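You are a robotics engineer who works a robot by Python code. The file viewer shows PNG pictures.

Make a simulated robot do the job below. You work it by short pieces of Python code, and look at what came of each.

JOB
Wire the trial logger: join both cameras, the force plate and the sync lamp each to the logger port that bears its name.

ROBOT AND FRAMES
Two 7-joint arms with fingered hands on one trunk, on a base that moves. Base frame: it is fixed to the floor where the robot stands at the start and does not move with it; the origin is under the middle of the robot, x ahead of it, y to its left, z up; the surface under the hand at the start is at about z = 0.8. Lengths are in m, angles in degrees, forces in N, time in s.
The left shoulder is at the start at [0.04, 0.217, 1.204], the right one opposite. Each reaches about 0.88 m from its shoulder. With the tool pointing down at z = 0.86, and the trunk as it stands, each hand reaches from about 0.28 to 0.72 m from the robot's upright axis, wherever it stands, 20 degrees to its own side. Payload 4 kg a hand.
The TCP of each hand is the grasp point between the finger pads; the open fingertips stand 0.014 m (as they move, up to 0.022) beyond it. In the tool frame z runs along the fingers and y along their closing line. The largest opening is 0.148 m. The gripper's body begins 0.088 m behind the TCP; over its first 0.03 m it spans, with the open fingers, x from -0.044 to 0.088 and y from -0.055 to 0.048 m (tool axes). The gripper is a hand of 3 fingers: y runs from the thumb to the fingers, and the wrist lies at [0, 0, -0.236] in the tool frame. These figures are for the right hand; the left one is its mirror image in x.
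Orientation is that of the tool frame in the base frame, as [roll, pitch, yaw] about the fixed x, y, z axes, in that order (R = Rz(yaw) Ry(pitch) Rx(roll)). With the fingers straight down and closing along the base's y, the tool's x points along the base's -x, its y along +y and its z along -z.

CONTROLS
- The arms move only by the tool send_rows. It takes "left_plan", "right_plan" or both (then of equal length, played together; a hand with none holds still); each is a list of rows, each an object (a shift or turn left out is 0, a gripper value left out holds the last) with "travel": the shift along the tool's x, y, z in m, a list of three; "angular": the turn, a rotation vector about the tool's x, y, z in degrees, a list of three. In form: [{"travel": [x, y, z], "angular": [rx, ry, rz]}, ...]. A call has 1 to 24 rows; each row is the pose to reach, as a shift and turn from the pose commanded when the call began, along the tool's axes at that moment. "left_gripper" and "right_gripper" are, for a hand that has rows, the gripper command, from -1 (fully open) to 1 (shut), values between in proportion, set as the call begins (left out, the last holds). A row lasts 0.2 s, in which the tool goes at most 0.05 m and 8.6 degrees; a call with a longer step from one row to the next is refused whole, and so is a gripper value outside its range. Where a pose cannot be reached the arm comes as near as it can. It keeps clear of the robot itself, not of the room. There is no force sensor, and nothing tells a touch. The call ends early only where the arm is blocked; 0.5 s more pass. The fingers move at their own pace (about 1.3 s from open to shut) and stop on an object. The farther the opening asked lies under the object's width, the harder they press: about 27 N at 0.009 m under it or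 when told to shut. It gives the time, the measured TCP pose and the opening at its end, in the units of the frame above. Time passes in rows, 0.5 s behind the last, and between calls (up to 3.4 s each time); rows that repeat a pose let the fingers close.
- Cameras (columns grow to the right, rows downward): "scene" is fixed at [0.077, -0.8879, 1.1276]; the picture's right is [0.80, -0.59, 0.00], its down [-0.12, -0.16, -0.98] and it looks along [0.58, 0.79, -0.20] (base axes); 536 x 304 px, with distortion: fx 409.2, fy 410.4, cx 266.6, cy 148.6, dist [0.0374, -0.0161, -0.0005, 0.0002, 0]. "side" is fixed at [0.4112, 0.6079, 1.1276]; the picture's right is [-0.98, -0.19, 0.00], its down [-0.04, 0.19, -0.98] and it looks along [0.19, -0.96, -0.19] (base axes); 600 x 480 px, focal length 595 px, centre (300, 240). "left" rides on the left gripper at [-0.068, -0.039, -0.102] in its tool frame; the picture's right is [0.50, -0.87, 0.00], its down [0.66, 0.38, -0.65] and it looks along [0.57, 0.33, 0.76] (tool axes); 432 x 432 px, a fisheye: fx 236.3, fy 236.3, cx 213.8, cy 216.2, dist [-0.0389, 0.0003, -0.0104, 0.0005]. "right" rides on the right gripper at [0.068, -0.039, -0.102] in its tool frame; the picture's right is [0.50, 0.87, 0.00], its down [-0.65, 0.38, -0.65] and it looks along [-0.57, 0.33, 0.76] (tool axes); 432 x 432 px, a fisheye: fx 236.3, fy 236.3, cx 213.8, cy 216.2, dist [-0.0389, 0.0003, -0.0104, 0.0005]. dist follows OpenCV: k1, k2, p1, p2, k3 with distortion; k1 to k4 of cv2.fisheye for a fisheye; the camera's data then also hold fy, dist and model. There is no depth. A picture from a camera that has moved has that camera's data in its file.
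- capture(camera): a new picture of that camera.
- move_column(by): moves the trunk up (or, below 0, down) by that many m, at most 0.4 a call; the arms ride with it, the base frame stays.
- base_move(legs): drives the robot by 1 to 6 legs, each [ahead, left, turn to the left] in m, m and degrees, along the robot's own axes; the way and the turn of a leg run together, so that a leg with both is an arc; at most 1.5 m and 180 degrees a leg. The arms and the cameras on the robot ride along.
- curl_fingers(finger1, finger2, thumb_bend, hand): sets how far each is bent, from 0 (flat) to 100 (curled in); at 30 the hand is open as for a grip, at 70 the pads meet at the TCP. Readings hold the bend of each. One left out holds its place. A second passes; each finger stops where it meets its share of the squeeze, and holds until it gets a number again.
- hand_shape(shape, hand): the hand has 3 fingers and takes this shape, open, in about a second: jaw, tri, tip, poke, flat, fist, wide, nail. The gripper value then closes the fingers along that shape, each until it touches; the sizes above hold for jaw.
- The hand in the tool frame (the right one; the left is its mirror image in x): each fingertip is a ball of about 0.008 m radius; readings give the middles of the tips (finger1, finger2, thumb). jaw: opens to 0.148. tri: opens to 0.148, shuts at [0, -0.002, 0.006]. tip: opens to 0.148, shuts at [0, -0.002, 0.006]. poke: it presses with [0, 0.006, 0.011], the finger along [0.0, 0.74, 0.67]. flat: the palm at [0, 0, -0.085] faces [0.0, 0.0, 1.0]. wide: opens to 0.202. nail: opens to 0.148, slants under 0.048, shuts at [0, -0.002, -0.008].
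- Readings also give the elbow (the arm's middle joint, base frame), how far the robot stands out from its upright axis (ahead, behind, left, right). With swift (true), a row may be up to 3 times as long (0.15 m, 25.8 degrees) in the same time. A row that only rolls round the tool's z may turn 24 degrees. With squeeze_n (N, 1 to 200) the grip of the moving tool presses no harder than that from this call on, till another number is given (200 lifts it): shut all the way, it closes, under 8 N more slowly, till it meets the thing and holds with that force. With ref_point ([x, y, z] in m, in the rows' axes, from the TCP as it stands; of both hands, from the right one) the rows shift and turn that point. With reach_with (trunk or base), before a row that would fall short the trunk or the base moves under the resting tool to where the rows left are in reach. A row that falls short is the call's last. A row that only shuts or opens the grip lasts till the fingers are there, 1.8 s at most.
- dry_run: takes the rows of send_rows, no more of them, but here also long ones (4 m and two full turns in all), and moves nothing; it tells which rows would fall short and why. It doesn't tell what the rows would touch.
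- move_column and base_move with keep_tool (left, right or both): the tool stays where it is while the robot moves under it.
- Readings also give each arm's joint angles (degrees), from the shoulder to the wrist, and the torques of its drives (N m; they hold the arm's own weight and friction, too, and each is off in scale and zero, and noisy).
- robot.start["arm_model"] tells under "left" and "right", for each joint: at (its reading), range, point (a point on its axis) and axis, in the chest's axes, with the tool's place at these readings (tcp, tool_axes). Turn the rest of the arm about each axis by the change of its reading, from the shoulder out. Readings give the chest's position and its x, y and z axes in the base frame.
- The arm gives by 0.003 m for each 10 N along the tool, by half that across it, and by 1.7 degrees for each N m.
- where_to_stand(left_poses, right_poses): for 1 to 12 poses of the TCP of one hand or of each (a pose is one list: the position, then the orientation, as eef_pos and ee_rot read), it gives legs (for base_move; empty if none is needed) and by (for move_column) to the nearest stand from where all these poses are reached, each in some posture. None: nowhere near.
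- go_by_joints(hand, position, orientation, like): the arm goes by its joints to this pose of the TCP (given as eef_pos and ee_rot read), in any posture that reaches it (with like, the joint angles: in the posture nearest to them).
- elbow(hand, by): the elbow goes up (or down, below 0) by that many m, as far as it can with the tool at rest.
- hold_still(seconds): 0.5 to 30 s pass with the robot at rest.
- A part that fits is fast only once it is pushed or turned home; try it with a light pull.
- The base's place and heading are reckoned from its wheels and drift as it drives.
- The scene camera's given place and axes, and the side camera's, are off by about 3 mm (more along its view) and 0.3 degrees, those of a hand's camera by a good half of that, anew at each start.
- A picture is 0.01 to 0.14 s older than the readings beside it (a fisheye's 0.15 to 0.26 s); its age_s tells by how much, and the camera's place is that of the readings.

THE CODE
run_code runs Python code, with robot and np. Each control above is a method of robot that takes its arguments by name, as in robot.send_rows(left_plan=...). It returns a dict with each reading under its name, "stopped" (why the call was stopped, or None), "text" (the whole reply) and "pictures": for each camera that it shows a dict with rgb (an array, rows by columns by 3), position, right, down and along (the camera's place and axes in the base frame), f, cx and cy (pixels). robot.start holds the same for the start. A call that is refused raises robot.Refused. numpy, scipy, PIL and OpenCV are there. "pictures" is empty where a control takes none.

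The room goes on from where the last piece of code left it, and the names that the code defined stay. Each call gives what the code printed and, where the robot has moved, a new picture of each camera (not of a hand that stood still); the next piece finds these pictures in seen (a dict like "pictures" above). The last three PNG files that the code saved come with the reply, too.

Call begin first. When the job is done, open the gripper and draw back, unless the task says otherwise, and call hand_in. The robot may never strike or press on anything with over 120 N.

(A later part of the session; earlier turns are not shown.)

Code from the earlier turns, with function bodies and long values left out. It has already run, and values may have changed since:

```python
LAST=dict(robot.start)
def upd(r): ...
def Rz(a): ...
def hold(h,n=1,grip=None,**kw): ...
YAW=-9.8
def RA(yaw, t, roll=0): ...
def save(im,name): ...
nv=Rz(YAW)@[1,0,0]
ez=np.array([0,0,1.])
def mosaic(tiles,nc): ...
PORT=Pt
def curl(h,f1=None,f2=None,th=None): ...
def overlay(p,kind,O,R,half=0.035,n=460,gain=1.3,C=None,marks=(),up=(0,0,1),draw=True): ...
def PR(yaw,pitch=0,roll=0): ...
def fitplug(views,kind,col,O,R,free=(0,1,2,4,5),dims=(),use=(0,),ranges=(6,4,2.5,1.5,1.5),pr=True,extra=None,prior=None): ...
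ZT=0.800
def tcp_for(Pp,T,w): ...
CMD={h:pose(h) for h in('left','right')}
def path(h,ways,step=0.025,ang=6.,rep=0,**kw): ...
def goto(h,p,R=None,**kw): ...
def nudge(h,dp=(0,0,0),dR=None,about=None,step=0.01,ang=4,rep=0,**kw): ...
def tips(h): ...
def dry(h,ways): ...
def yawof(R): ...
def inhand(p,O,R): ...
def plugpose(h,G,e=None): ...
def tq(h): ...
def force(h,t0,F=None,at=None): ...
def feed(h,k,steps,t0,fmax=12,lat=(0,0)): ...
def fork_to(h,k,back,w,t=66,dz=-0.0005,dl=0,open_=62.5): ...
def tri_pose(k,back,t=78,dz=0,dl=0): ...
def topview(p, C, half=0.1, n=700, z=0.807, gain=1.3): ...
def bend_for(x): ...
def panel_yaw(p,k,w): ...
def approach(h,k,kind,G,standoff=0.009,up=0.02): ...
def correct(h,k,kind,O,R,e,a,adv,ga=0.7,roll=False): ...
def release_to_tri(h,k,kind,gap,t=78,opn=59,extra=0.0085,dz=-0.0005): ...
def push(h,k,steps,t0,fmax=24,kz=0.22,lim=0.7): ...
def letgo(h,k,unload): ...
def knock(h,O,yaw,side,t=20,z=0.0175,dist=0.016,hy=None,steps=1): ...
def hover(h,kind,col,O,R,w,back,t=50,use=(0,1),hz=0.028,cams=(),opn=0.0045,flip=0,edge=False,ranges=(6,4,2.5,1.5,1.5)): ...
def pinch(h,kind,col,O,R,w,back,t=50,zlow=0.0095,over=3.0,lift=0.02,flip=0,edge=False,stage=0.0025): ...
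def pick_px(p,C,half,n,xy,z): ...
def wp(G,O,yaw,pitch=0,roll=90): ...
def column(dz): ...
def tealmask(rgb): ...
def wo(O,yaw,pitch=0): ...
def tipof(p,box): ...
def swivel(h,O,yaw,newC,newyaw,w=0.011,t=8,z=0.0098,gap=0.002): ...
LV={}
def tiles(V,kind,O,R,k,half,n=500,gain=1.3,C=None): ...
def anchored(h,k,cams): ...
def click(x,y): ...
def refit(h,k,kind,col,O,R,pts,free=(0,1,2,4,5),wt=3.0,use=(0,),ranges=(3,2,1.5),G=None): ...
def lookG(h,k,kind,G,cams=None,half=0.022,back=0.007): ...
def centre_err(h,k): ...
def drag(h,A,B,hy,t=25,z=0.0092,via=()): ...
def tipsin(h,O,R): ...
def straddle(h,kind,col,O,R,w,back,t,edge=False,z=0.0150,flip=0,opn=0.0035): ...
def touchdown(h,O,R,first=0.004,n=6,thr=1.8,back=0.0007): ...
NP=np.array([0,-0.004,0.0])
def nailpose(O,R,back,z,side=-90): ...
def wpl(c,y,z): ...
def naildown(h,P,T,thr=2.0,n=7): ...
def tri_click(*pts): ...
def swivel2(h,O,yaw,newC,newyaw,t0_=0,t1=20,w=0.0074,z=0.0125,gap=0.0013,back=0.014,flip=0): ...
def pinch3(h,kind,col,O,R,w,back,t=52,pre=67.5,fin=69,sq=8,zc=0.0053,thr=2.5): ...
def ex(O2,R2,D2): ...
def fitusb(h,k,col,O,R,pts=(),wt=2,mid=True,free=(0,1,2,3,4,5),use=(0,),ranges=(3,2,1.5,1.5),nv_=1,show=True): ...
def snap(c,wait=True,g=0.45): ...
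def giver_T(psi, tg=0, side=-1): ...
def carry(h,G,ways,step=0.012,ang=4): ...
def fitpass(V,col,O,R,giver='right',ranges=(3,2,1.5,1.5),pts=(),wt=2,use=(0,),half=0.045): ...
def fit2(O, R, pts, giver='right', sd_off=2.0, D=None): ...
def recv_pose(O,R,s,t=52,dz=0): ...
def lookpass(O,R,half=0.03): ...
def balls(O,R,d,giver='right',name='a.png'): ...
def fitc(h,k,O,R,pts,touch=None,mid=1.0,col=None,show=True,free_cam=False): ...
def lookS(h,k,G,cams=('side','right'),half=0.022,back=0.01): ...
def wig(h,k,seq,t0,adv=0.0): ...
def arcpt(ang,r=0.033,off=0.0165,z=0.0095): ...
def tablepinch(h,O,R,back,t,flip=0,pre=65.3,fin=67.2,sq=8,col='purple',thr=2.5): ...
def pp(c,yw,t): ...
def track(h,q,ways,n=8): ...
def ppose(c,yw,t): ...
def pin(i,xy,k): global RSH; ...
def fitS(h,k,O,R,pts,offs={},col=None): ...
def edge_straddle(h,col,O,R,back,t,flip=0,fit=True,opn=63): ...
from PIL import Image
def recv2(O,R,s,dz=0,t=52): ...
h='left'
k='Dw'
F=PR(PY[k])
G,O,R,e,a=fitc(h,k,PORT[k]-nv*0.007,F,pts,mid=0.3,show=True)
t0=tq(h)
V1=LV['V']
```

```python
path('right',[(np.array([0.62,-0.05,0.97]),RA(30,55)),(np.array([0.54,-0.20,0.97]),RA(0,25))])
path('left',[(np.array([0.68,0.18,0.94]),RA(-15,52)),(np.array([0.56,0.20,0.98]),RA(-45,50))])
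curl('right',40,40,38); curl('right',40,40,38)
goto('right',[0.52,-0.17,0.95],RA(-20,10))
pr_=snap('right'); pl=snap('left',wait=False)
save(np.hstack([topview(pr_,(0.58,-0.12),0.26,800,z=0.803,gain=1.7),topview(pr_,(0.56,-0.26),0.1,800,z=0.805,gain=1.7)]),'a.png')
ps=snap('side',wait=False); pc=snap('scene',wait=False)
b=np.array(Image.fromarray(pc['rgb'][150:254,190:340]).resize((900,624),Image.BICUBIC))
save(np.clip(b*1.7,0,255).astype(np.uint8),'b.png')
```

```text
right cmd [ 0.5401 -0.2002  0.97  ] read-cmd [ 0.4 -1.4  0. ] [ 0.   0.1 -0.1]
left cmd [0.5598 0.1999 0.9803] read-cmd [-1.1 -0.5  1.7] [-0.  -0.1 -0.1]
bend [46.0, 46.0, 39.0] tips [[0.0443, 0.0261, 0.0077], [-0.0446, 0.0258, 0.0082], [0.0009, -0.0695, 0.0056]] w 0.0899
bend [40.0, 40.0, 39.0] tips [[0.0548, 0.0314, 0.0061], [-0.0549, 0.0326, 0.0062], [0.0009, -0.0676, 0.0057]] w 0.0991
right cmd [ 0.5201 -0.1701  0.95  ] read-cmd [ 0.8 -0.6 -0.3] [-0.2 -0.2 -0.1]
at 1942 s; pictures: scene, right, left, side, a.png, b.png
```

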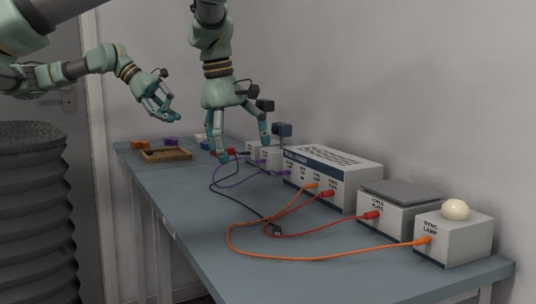

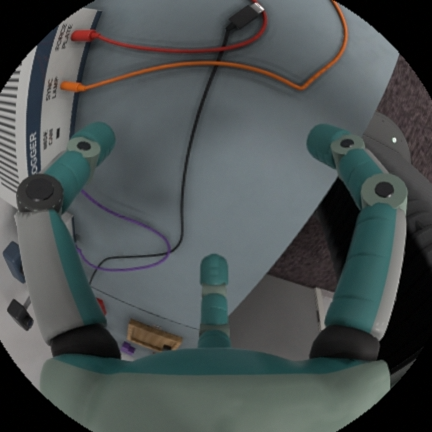

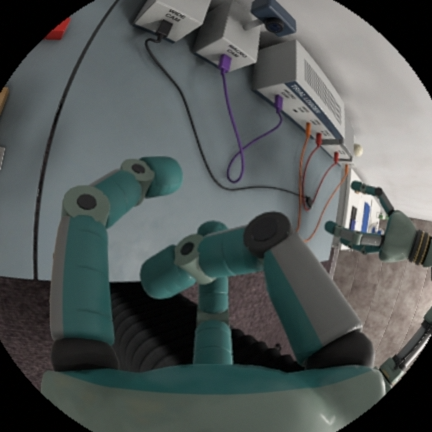

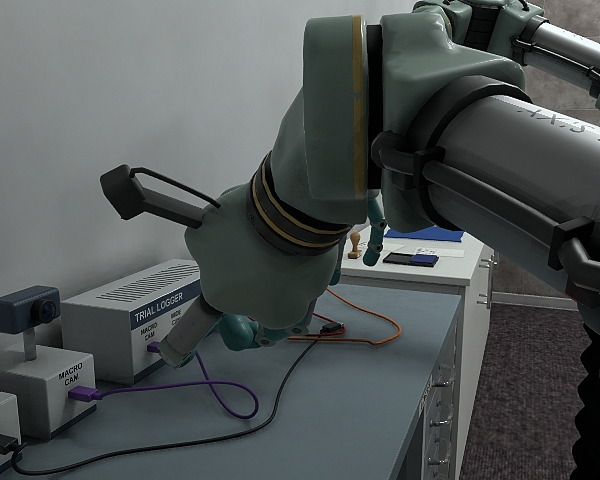

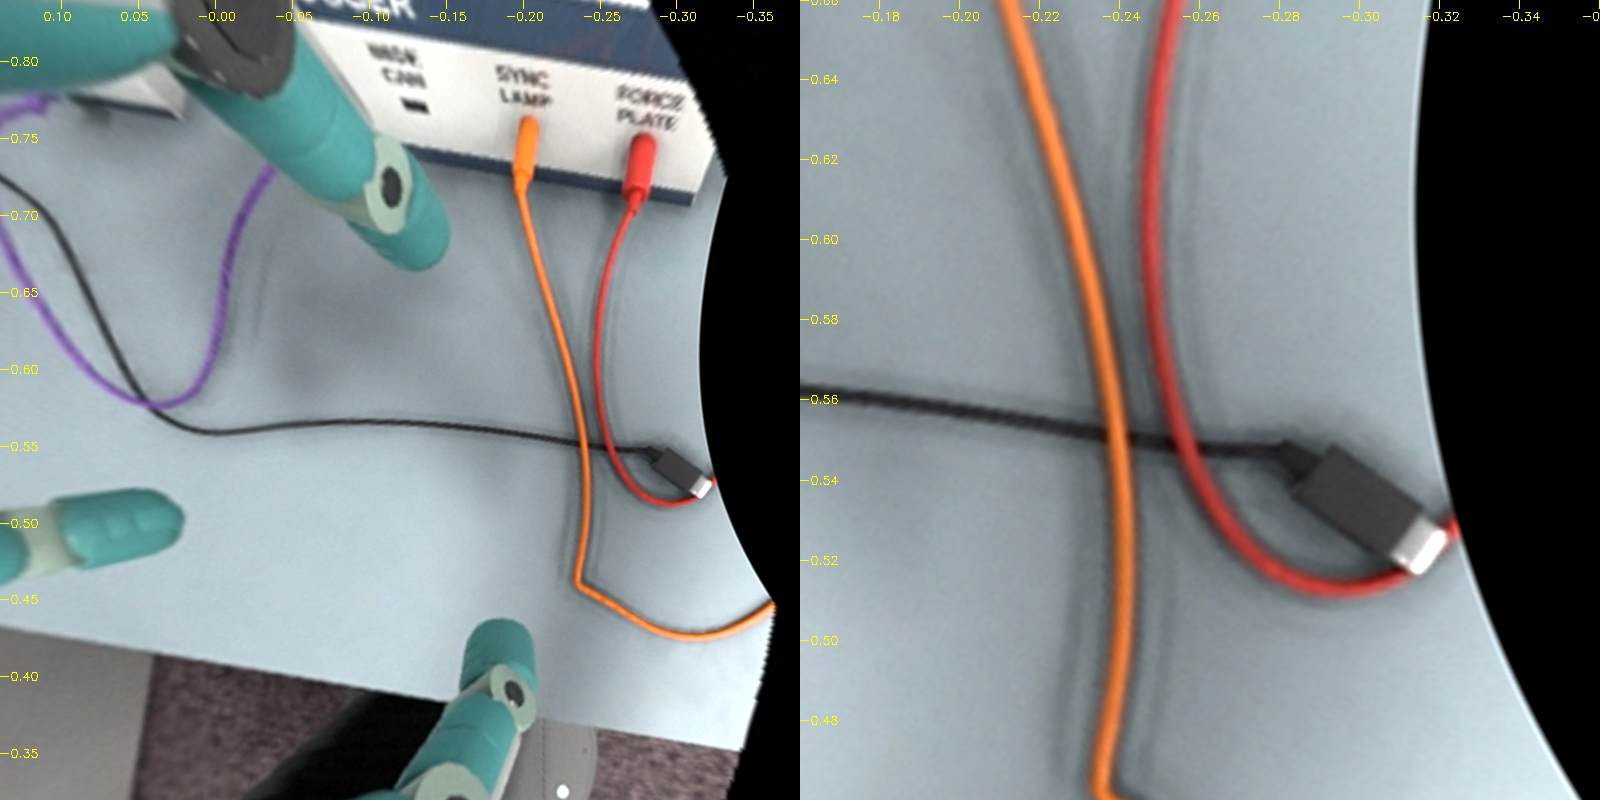

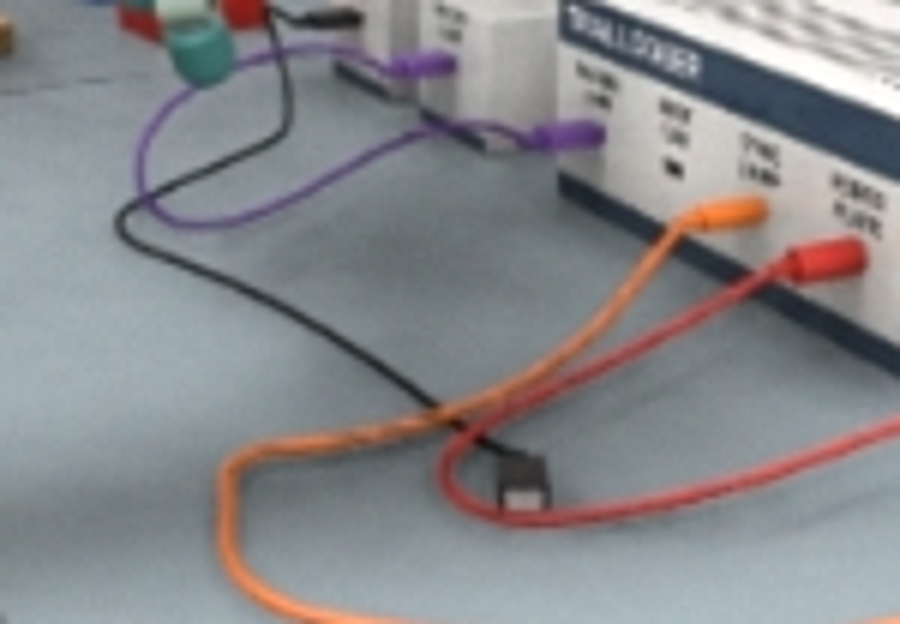

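```python
h='right'
print(NP)
upd(robot.hand_shape(shape='nail',hand='right')); hold(h,2,grip=0.72,squeeze_n=200); print(LAST['right_fingertips'],LAST['right_grip_width'])
Oc=np.array([0.5585,-0.19,0.802]); Rc=PR(-97)
P,T=nailpose(Oc,Rc,0,0.03,side=90)
dry(h,[(P+ez*0.04,T),(P-ez*0.03,T)])
path(h,[(P+ez*0.04,T),(P,T)],step=0.015)
pa=snap(h); save(np.hstack([topview(pa,(0.555,-0.2),0.07,700,z=0.802,gain=1.7)]),'a.png'); print(tips(h))
```

```text
[ 0.    -0.004  0.   ]
[[0.0154, 0.0093, -0.0081], [-0.0148, 0.0099, -0.0088], [-0.0005, -0.0182, -0.0075]] 0.0206
every row is in reach
right cmd [ 0.5548 -0.1894  0.8299] read-cmd [ 2.   0.7 -0.4] [ 0.   0.1 -0.2]
[[ 0.5446 -0.2035  0.8379]
 [ 0.5475 -0.1733  0.8385]
 [ 0.5736 -0.1909  0.8372]]
at 1949 s; pictures: scene, right, side, a.png
```

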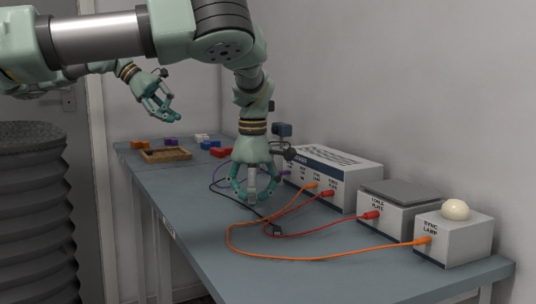

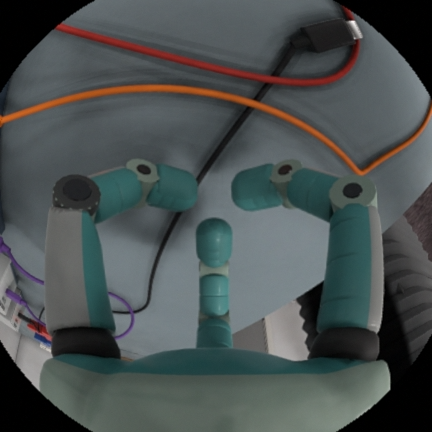

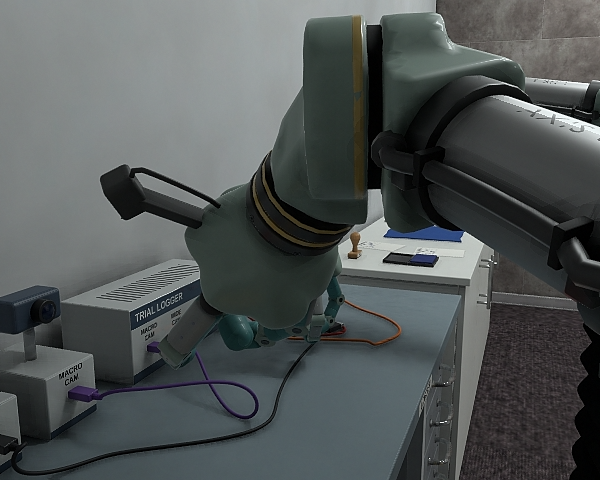

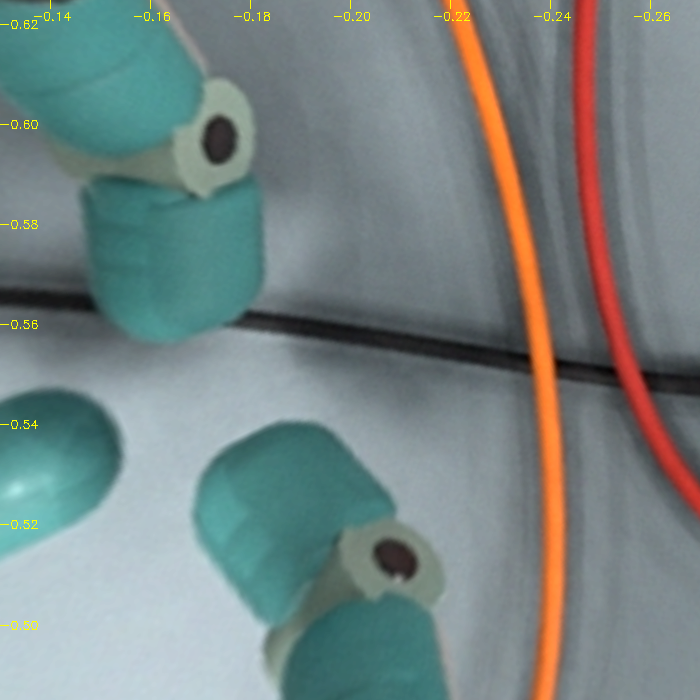

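```python
Oc[0]=0.5595
P,T=nailpose(Oc,Rc,0,0.003,side=90)
naildown(h,P,T)
hold(h,3,grip=1.0,squeeze_n=5); print(LAST['right_fingertips'],LAST['right_grip_width'])
nudge(h,(0,0,0.003),free=False,step=0.002,pr=False)
t0=tq(h)
nudge(h,(0.005,0.045,0),step=0.005,free=False); print(force(h,t0))
pa=snap(h); save(topview(pa,(0.555,-0.22),0.1,700,z=0.804,gain=1.7),'a.png')
```

```text
down to 0.7971 [ 0.2 -1.1  4.6] [0.806  0.8067 0.8054]
[[0.0073, 0.0057, -0.0052], [-0.0073, 0.0048, -0.0058], [-0.0002, -0.0086, -0.0052]] 0.0001
right cmd [ 0.5605 -0.1445  0.8001] read-cmd [-1.3 -1.   1. ] [-0.2  0.1  0.2]
[-1.0119 -2.0787  2.2387]
at 1958 s; pictures: scene, right, side, a.png
```

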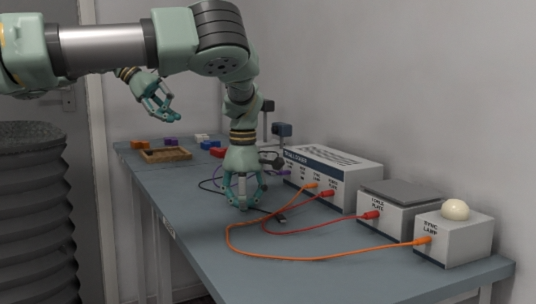

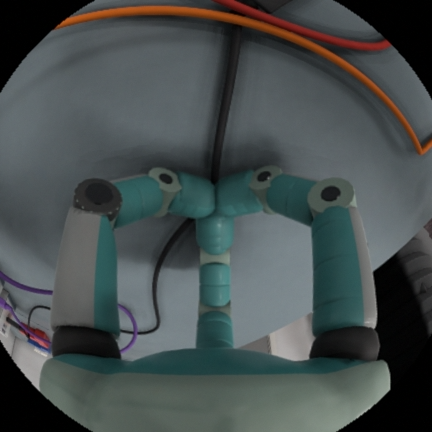

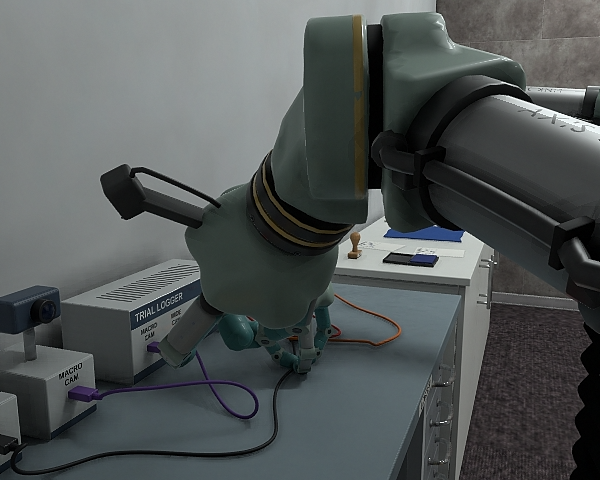

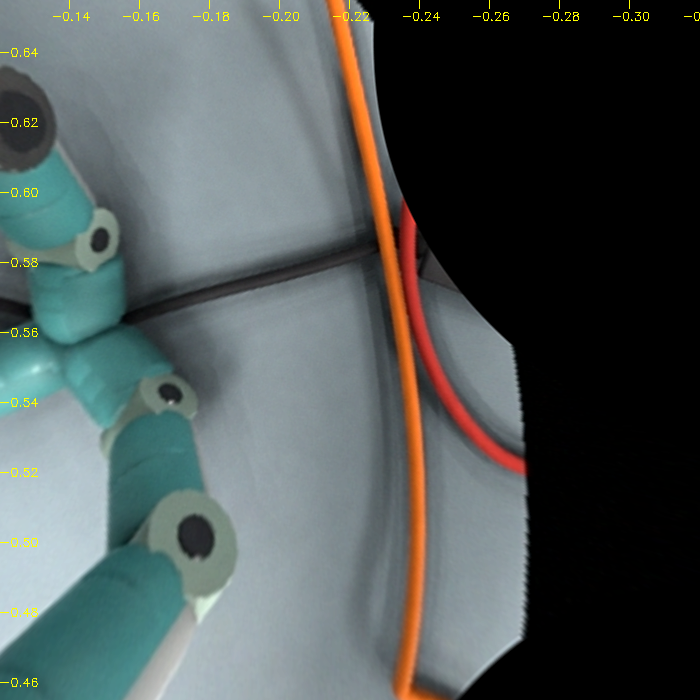

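```python
def crop(p,C,half,n=500,gain=1.7): return overlay(p,'usb',np.array(C,float),np.eye(3),half,n,C=np.array(C,float),draw=False,gain=gain)
ims=[]
for i in range(3):
    nudge(h,(0.002,0.014,0.0005),step=0.004,free=False,pr=False); print(force(h,t0))
    ims.append(crop(snap('scene'),(0.58,-0.23,0.805),0.1))
save(np.hstack(ims),'a.png')
```

```text
[-1.3655 -0.5993 -0.7237]
[-1.6241 -1.0178 -0.6848]
[-1.1508 -0.5185 -1.7224]
at 1964 s; pictures: scene, right, side, a.png
```

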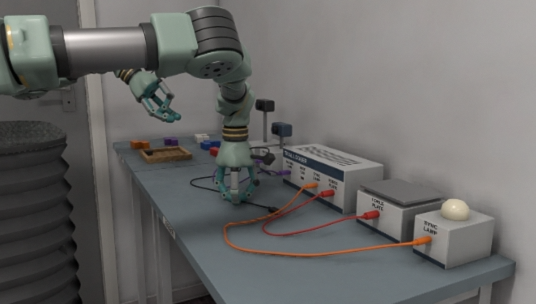

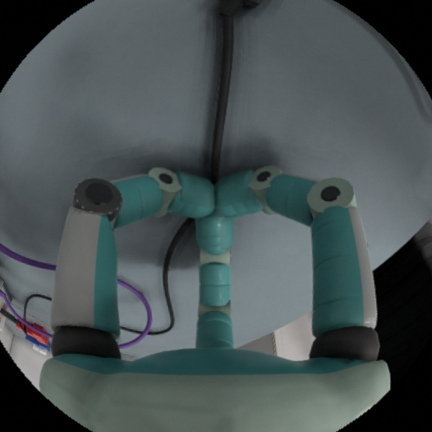

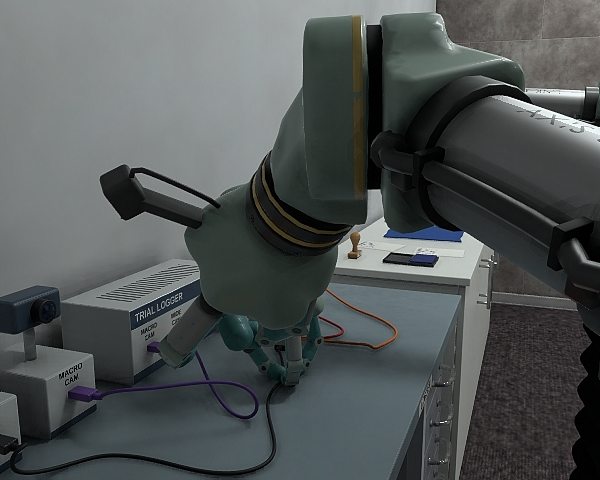

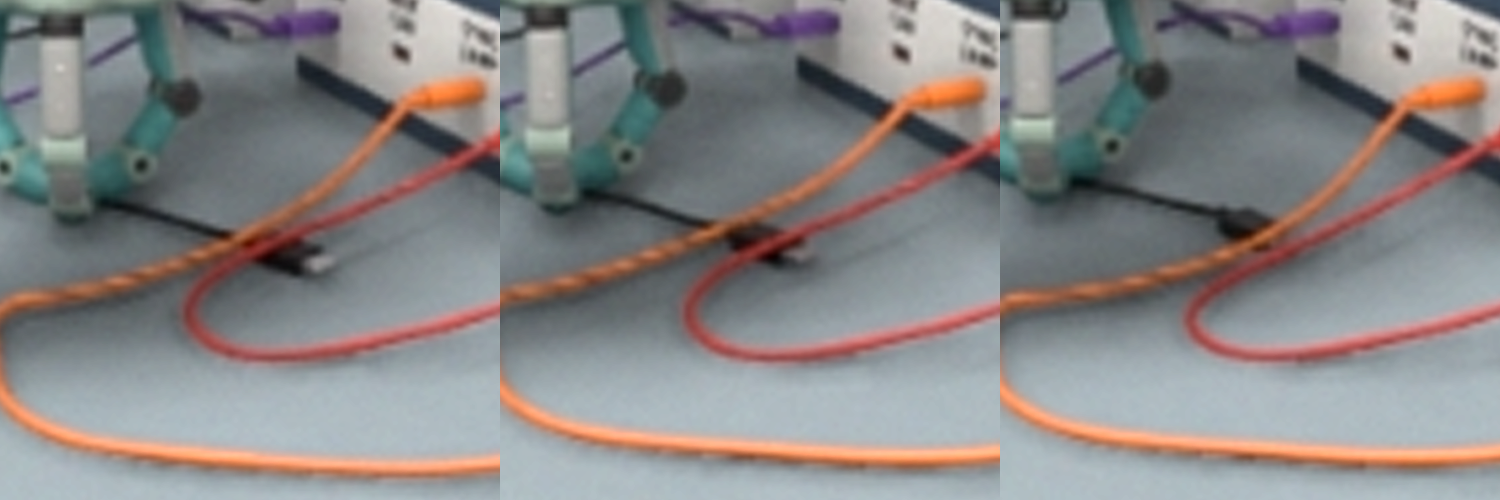

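```python
P,T=CMD[h]; y0=-7
ways=[(np.array([0.555,-0.08,0.803]),RA(y0+5,0)),(np.array([0.53,-0.06,0.803]),RA(y0+20,0)),(np.array([0.50,-0.05,0.803]),RA(y0+42,0)),(np.array([0.47,-0.05,0.803]),RA(y0+60,0))]
dry(h,ways)
path(h,ways[:2],step=0.006,ang=4,free=False); a1=crop(snap('scene'),(0.55,-0.16,0.805),0.13)
path(h,ways[2:],step=0.006,ang=4,free=False); a2=crop(snap('scene'),(0.55,-0.16,0.805),0.13)
pa=snap(h); save(np.hstack([a1,a2,topview(pa,(0.53,-0.11),0.12,500,z=0.804,gain=1.7)]),'a.png'); print(LAST['right_joint angles'])
```

```text
every row is in reach
right cmd [ 0.53  -0.06   0.803] read-cmd [-0.3 -0.6 -1.2] [ 0.1 -0.1 -0. ]
right cmd [ 0.47  -0.05   0.803] read-cmd [ 0.4 -2.1 -1.3] [-0.2  0.  -0. ]
[95.9, 17.6, -114.3, 100.3, 113.9, -79.2, -129.1]
at 1971 s; pictures: scene, right, side, a.png
```

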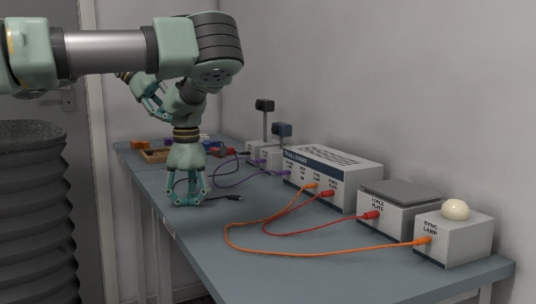

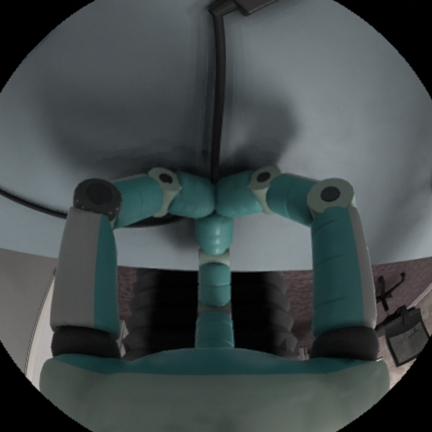

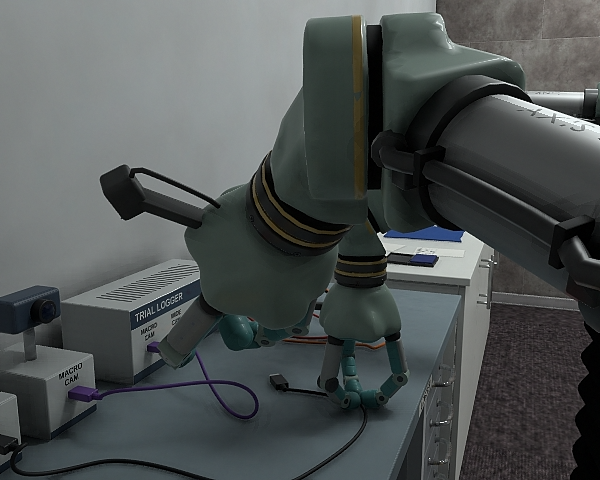

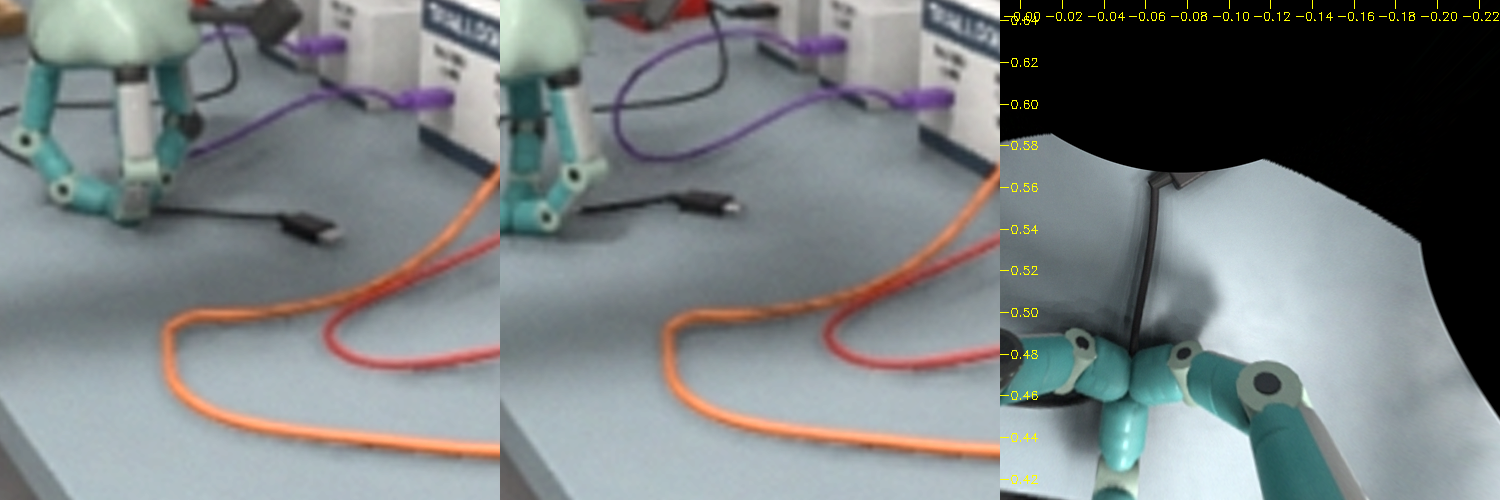

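```python
nudge(h,(0,-0.015,0),Rz(15),about=(0.57,-0.08,0.803),free=False,step=0.005,ang=2)
nudge(h,(0,0,-0.003),free=False,pr=False)
hold(h,3,grip=0.68,squeeze_n=200)
nudge(h,(0,0,0.04),step=0.008,free=False)
upd(robot.hand_shape(shape='tip',hand='right')); hold(h,1,grip=0.4)
goto(h,[0.53,-0.10,0.90],RA(0,15))
pa=snap(h); ps=snap('side',wait=False)
save(np.hstack([topview(pa,(0.56,-0.12),0.17,800,z=0.804,gain=1.7),crop(ps,(0.57,-0.11,0.805),0.07,800)]),'a.png')
```

```text
right cmd [ 0.4656 -0.0919  0.803 ] read-cmd [-0.2 -1.6 -1.4] [-0.2  0.1  0.2]
right cmd [ 0.4656 -0.0919  0.84  ] read-cmd [-0.8 -1.6  0.2] [-0.2  0.1  0.2]
right cmd [ 0.5303 -0.1002  0.9001] read-cmd [ 2.1 -1.2  0.6] [-0.   0.1  0.2]
at 1984 s; pictures: scene, right, side, a.png
```

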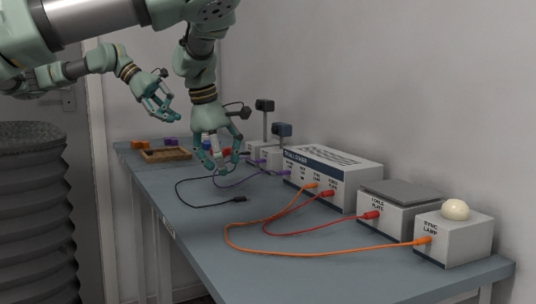

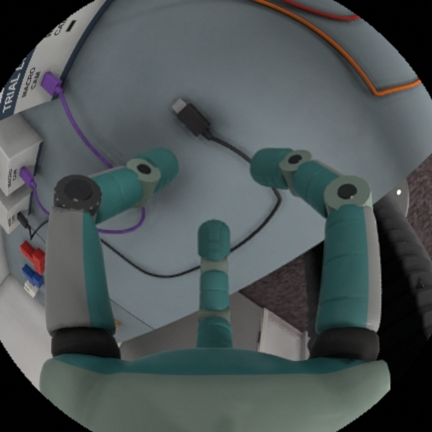

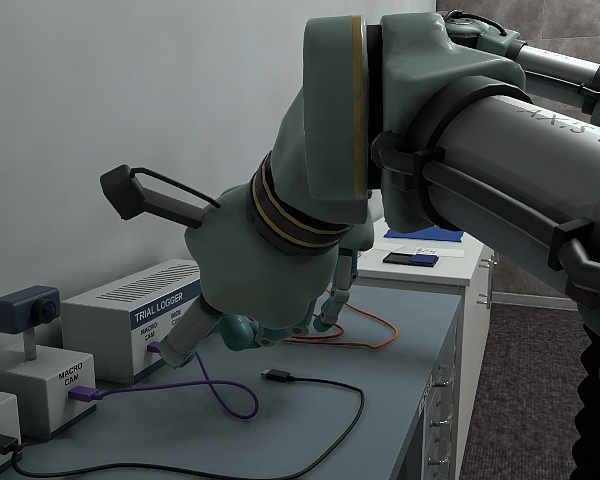

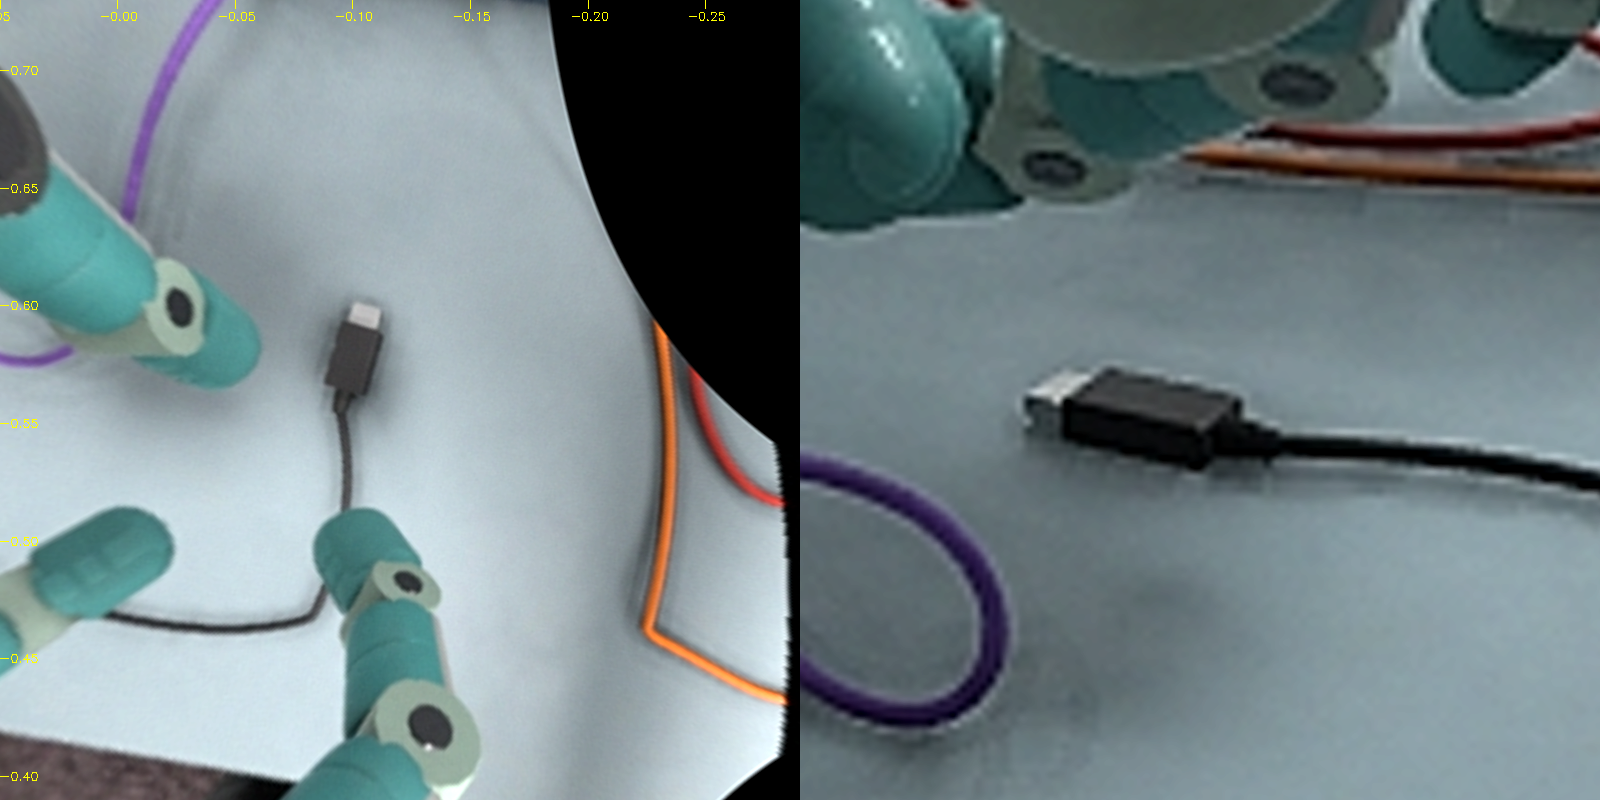

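```python
O=np.array([0.590,-0.104,0.804]); R=PR(-14)
O,R,_=fitplug([pa],'usb','black',O,R,free=(0,1,5),use=(0,))
path('right',[(np.array([0.53,-0.2,0.95]),RA(10,35)),(np.array([0.56,-0.38,0.95]),RA(40,55))])
curl('right',60,60,40)
h='left'
T=RA(yawof(R),50); Pp=O-0.02*R[:,0]; Pp[2]=ZT+0.06
W=[(np.array([0.56,0.0,0.95]),RA(-25,50)),(tcp_for(Pp,T,0.016),T)]
track('left',np.array(LAST['left_joint angles'],float),[CMD['left']]+W+[ppose([0.52,-0.233,0.808],-5,50)])
path('left',W); print(LAST['left_joint angles'],LAST['left_elbow'])
O,R=hover('left','usb','black',O,R,0.016,0.02,t=50,use=(0,),cams=())
```

```text
O [ 0.5909 -0.1044  0.804 ] ypr [-16.3   0.    0. ] {} n [60] med 0.16 sd [0.14 0.26 0.96]
right cmd [ 0.56   -0.3805  0.95  ] read-cmd [ 0.  -3.1  0.1] [-0.  -0.1  0.4]
bend [60.0, 60.0, 42.0] tips [[0.0229, 0.0142, 0.0062], [-0.0233, 0.0133, 0.0058], [0.0001, -0.0632, 0.0068]] w 0.0651
start [  68.   59.  -59.  114.   97.  -66. -155.] 0.0001
[  73.   25.  -73.  119.   67. -100.  -87.] err 0.0000 margin 25 elbow [0.37 0.35 1.03]
[  66.    6.  -80.  101.   53. -104.  -76.] err 0.0000 margin 29 elbow [0.38 0.23 0.98]
[  59.  -21.  -85.   75.   45. -113.  -60.] err 0.0000 margin 2 elbow [0.32 0.06 0.95]
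left cmd [ 0.5735 -0.0991  0.8715] read-cmd [0.7 1.  0.3] [-0.1 -0.1  0. ]
[66.5, 6.6, -79.9, 103.1, 53.2, -105.1, -74.8] [0.379, 0.229, 0.979]
left cmd [ 0.5733 -0.0993  0.8547] read-cmd [-0.4 -0.   1.6] [-0.2 -0.2  0. ]
bend [60.0, 60.0, 100.0] tips [[-0.0229, 0.0143, 0.0061], [0.0223, 0.0128, 0.0064], [0.0005, 0.0282, -0.0388]] w 0.0374
left cmd [ 0.5734 -0.0991  0.8396] read-cmd [0.1 1.  1.4] [ 0.2 -0.2  0. ]
[64.0, 6.8, -82.3, 100.8, 48.0, -100.4, -75.9]
O [ 0.5889 -0.1058  0.804 ] ypr [-16.6   0.    0. ] {} n [34] med 0.07 sd [0.11 0.17 0.85]
at 1997 s; pictures: scene, right, left, side, b.png
```

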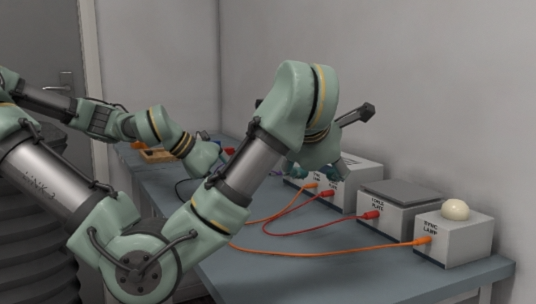

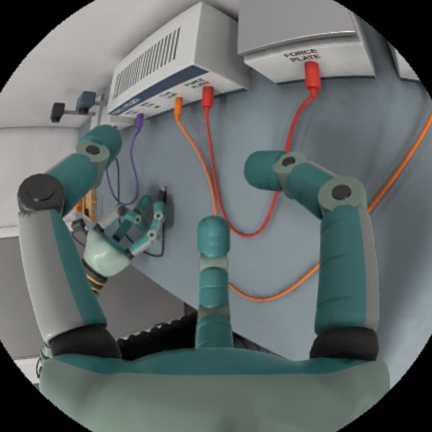

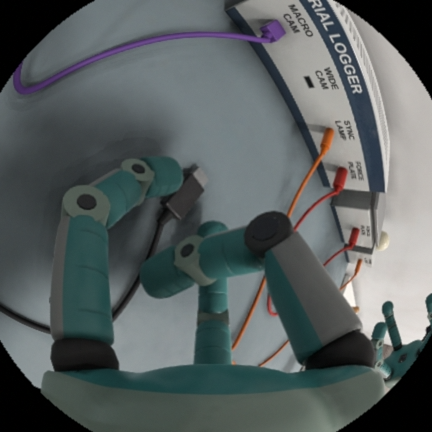

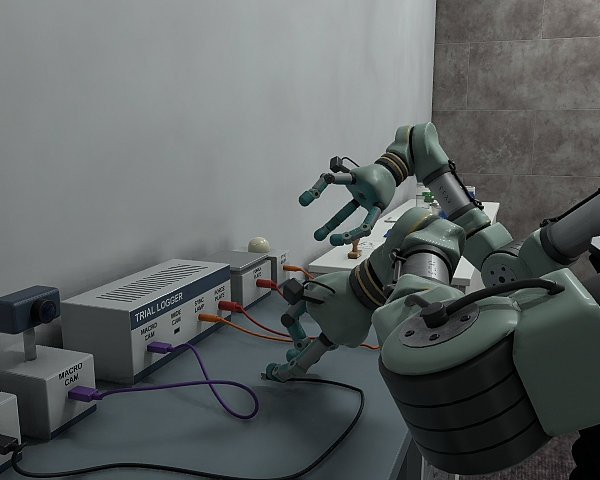

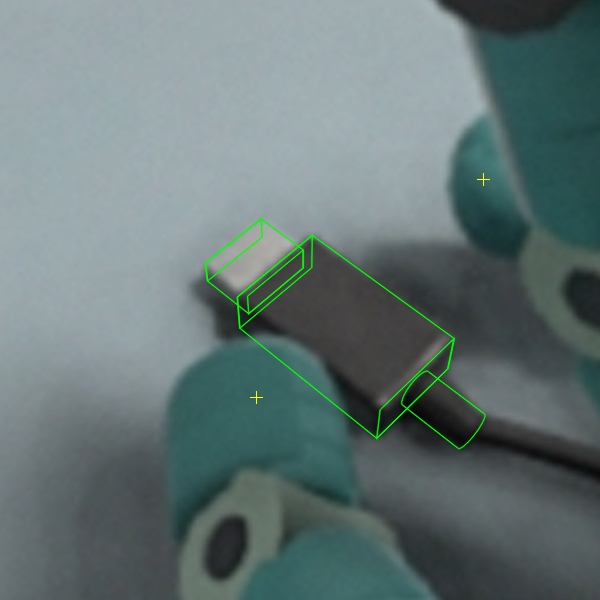

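```python
print(LAST['right_elbow'],LAST['right_joint angles'])
upd(robot.elbow(hand='right',by=0.25)); print(LAST['right_elbow'],LAST['right_joint angles'])
upd(robot.elbow(hand='left',by=0.12)); print(LAST['left_elbow'],LAST['left_joint angles'])
dry('left',[ppose([0.535,-0.234,0.808],-5,50)])
track('left',np.array(LAST['left_joint angles'],float),[CMD['left'],ppose([0.535,-0.234,0.808],-5,50),ppose(PORT['Lw']-nv*0.021,YAW,50)])
```

```text
[0.2343, -0.415, 0.8859] [34.8, 31.2, 23.7, 98.9, 113.4, -131.3, -167.2]
[0.2159, -0.4425, 0.8928] [32.2, 36.8, 18.3, 99.0, 111.7, -119.8, -171.3]
[0.4042, 0.219, 1.077] [84.0, 5.2, -107.1, 101.0, 53.3, -87.5, -56.9]
every row is in reach
start [  84.    5. -107.   99.   53.  -86.  -58.] 0.0001
[  75.  -21. -103.   72.   59. -101.  -50.] err 0.0075 margin 2 elbow [0.36 0.06 1.03]
[  81.  -11. -101.   51.   57.  -64.  -88.] err 0.0000 margin 12 elbow [0.39 0.12 1.06]
at 2000 s; pictures: scene, side
```

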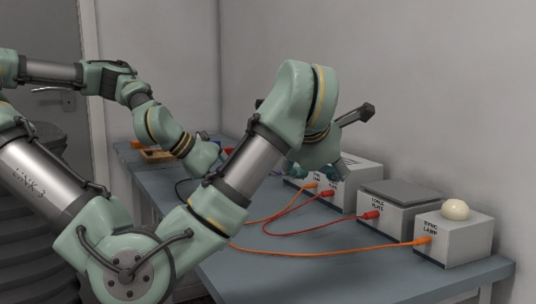

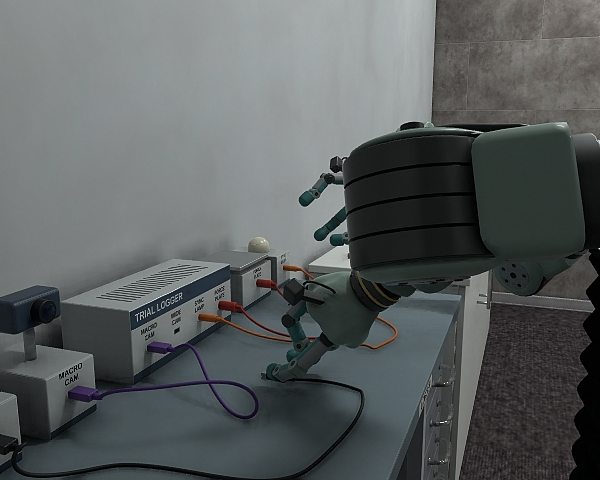

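```python
O,R=tablepinch('left',O,R,0.0215,50,col='black',sq=8)
pa=snap(h); O1,R1,_=fitplug([pa],'usb','black',O,R,free=(0,1,5),use=(0,),ranges=(4,2.5,1.5,1.5)); G=inhand(pa,O1,R1)
nudge(h,(0,0,0.012),step=0.003,free=False)
pb=snap(h); ps=snap('side',wait=False); O2,R2=plugpose(h,G,pb['tcp'])
tiles([pb,ps],'usb',O2,R2,None,0.035,n=600,C=O2-0.015*R2[:,0],gain=1.8); print(LAST['left_bend'],tipsin(h,O2,R2))
```

```text
O [ 0.5906 -0.1058  0.804 ] ypr [-15.   0.   0.] {} n [54] med 0.10 sd [0.1  0.17 0.95]
centre err [1.6 0.1 0. ] yaw err 1.8 [[-25.1, 22.4, 8.5], [-25.3, -22.8, 9.5]]
bend [62.0, 62.0, 100.0] tips [[-0.0197, 0.0115, 0.006], [0.02, 0.0109, 0.0065], [-0.0002, 0.0289, -0.0393]] w 0.0363
bend [64.0, 64.0, 100.0] tips [[-0.0167, 0.0097, 0.0063], [0.0159, 0.0089, 0.0056], [-0.0002, 0.0289, -0.0393]] w 0.0358
[[-20.7, 16.9, 6.9], [-21.0, -15.7, 7.9]]
[ 2.  -1.4 -1.5] [[-20.9, 17.0, 6.1], [-21.2, -15.6, 7.1]] [64.0, 64.0, 100.0] 0.8214
[ 0.2  0.7 -0.1] [[-20.8, 17.6, 5.2], [-21.1, -15.0, 6.2]] [64.0, 64.0, 100.0] 0.8204
[ 1.5 -0.4  0.3] [[-20.8, 16.1, 4.9], [-21.0, -16.0, 5.2]] [64.0, 64.0, 100.0] 0.8194
[1.  0.1 3.6] [[-22.4, 17.7, 2.9], [-21.2, -14.4, 2.9]] [64.0, 64.0, 100.0] 0.8184
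bend [65.0, 65.0, 100.0] tips [[-0.0145, 0.0086, 0.0067], [0.0146, 0.0081, 0.0074], [0.0002, 0.0286, -0.0376]] w 0.0365
[[-19.8, 14.7, 4.1], [-19.2, -14.4, 4.0]]
O [ 0.5908 -0.1057  0.804 ] ypr [-14.8   0.    0. ] {} n [44] med 0.06 sd [0.09 0.14 0.9 ]
left cmd [ 0.5716 -0.1002  0.8304] read-cmd [-1.9  0.  -0.8] [-0.   0.  -0.2]
[65.0, 63.0, 100.0] [[-20.2, 14.1, 3.5], [-21.0, -15.5, 1.2]]
at 2012 s; pictures: scene, left, side, b.png, a.png
```

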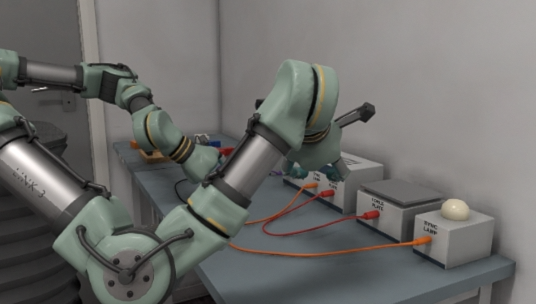

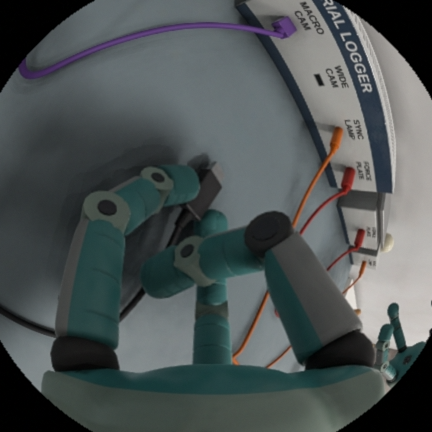

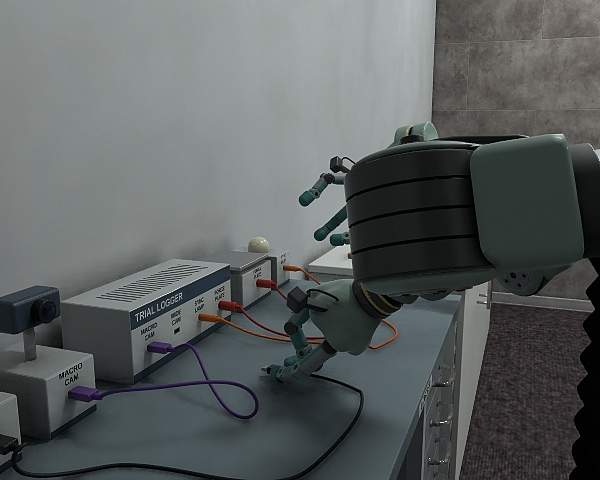

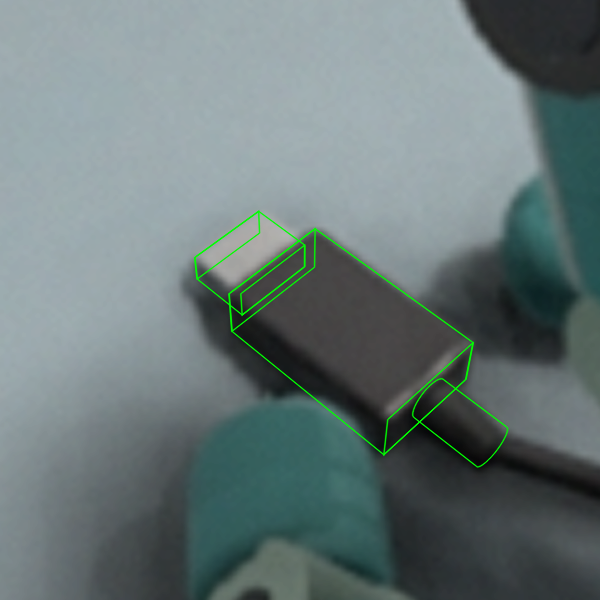

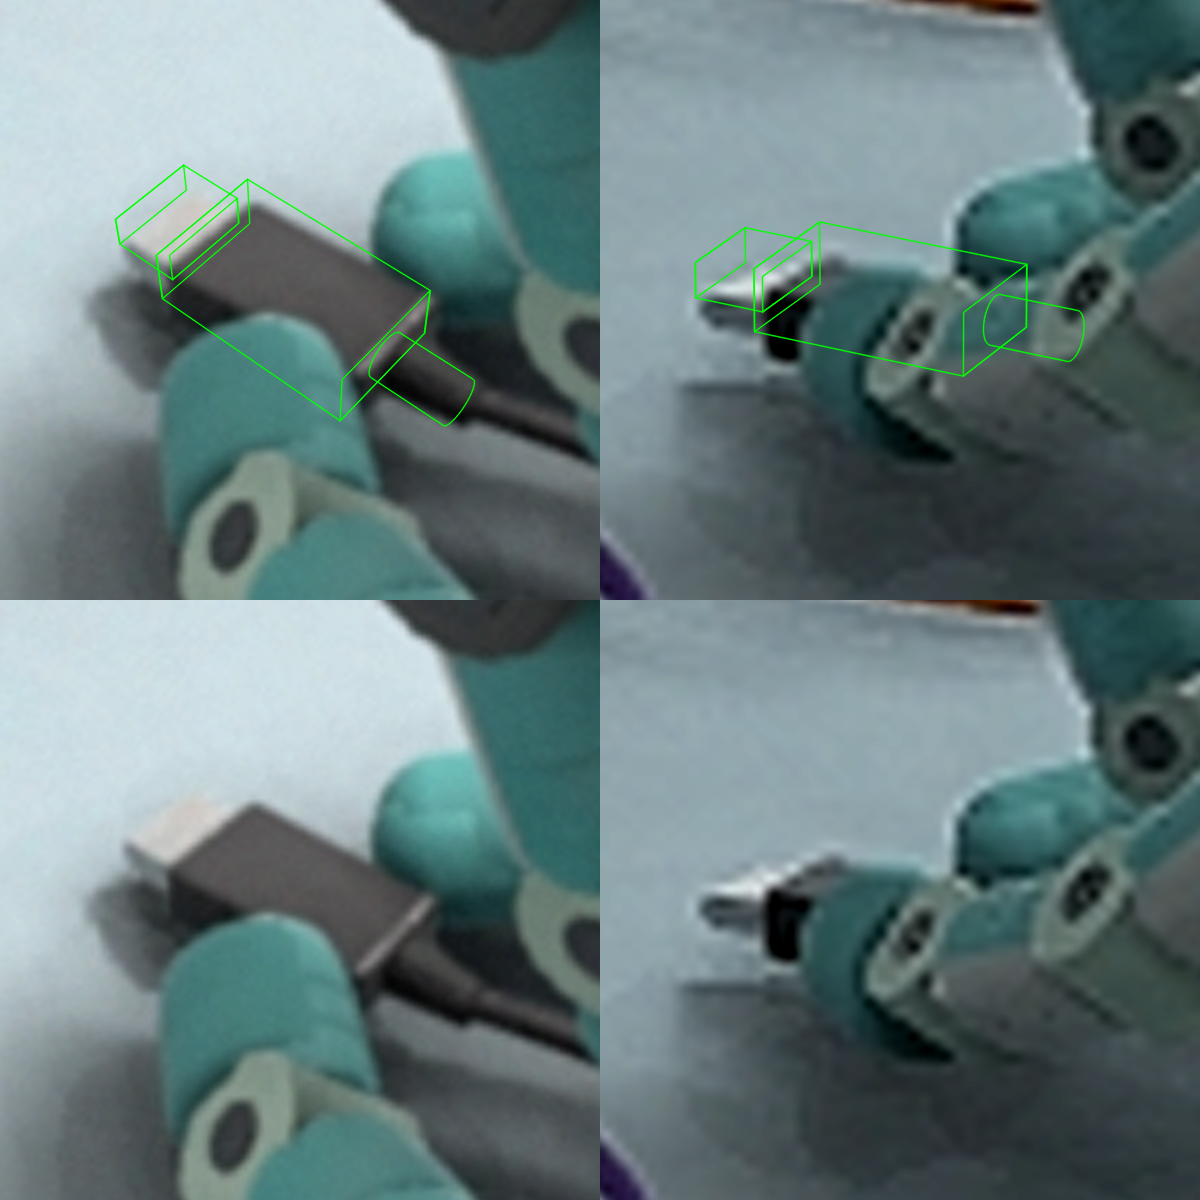

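```python
W=[ppose([0.565,-0.15,0.828],-12,50),ppose([0.535,-0.2335,0.828],-5,50)]
path('left',W,step=0.012,free=False)
pb=snap(h); ps=snap('side',wait=False); pr_=snap('right',wait=False); O2,R2=plugpose(h,G,pb['tcp'])
tiles([pb,ps,pr_],'usb',O2,R2,None,0.05,n=500,C=O2-0.015*R2[:,0]-ez*0.01,gain=1.8); print(LAST['left_bend'],LAST['left_joint angles'])
save(topview(pb,(0.54,-0.23),0.07,700,z=0.803,gain=1.6),'b.png'); print(tips(h))
```

```text
left cmd [ 0.5353 -0.2335  0.8395] read-cmd [ 1.  -0.7 -2.1] [ 0.2 -0.  -0.3]
[65.0, 63.0, 100.0] [79.4, -21.2, -103.8, 75.5, 64.2, -102.4, -46.8]
[[ 0.5362 -0.22    0.8271]
 [ 0.5331 -0.2494  0.8248]
 [ 0.4877 -0.2299  0.8414]]
at 2016 s; pictures: scene, left, side, a.png, b.png
```

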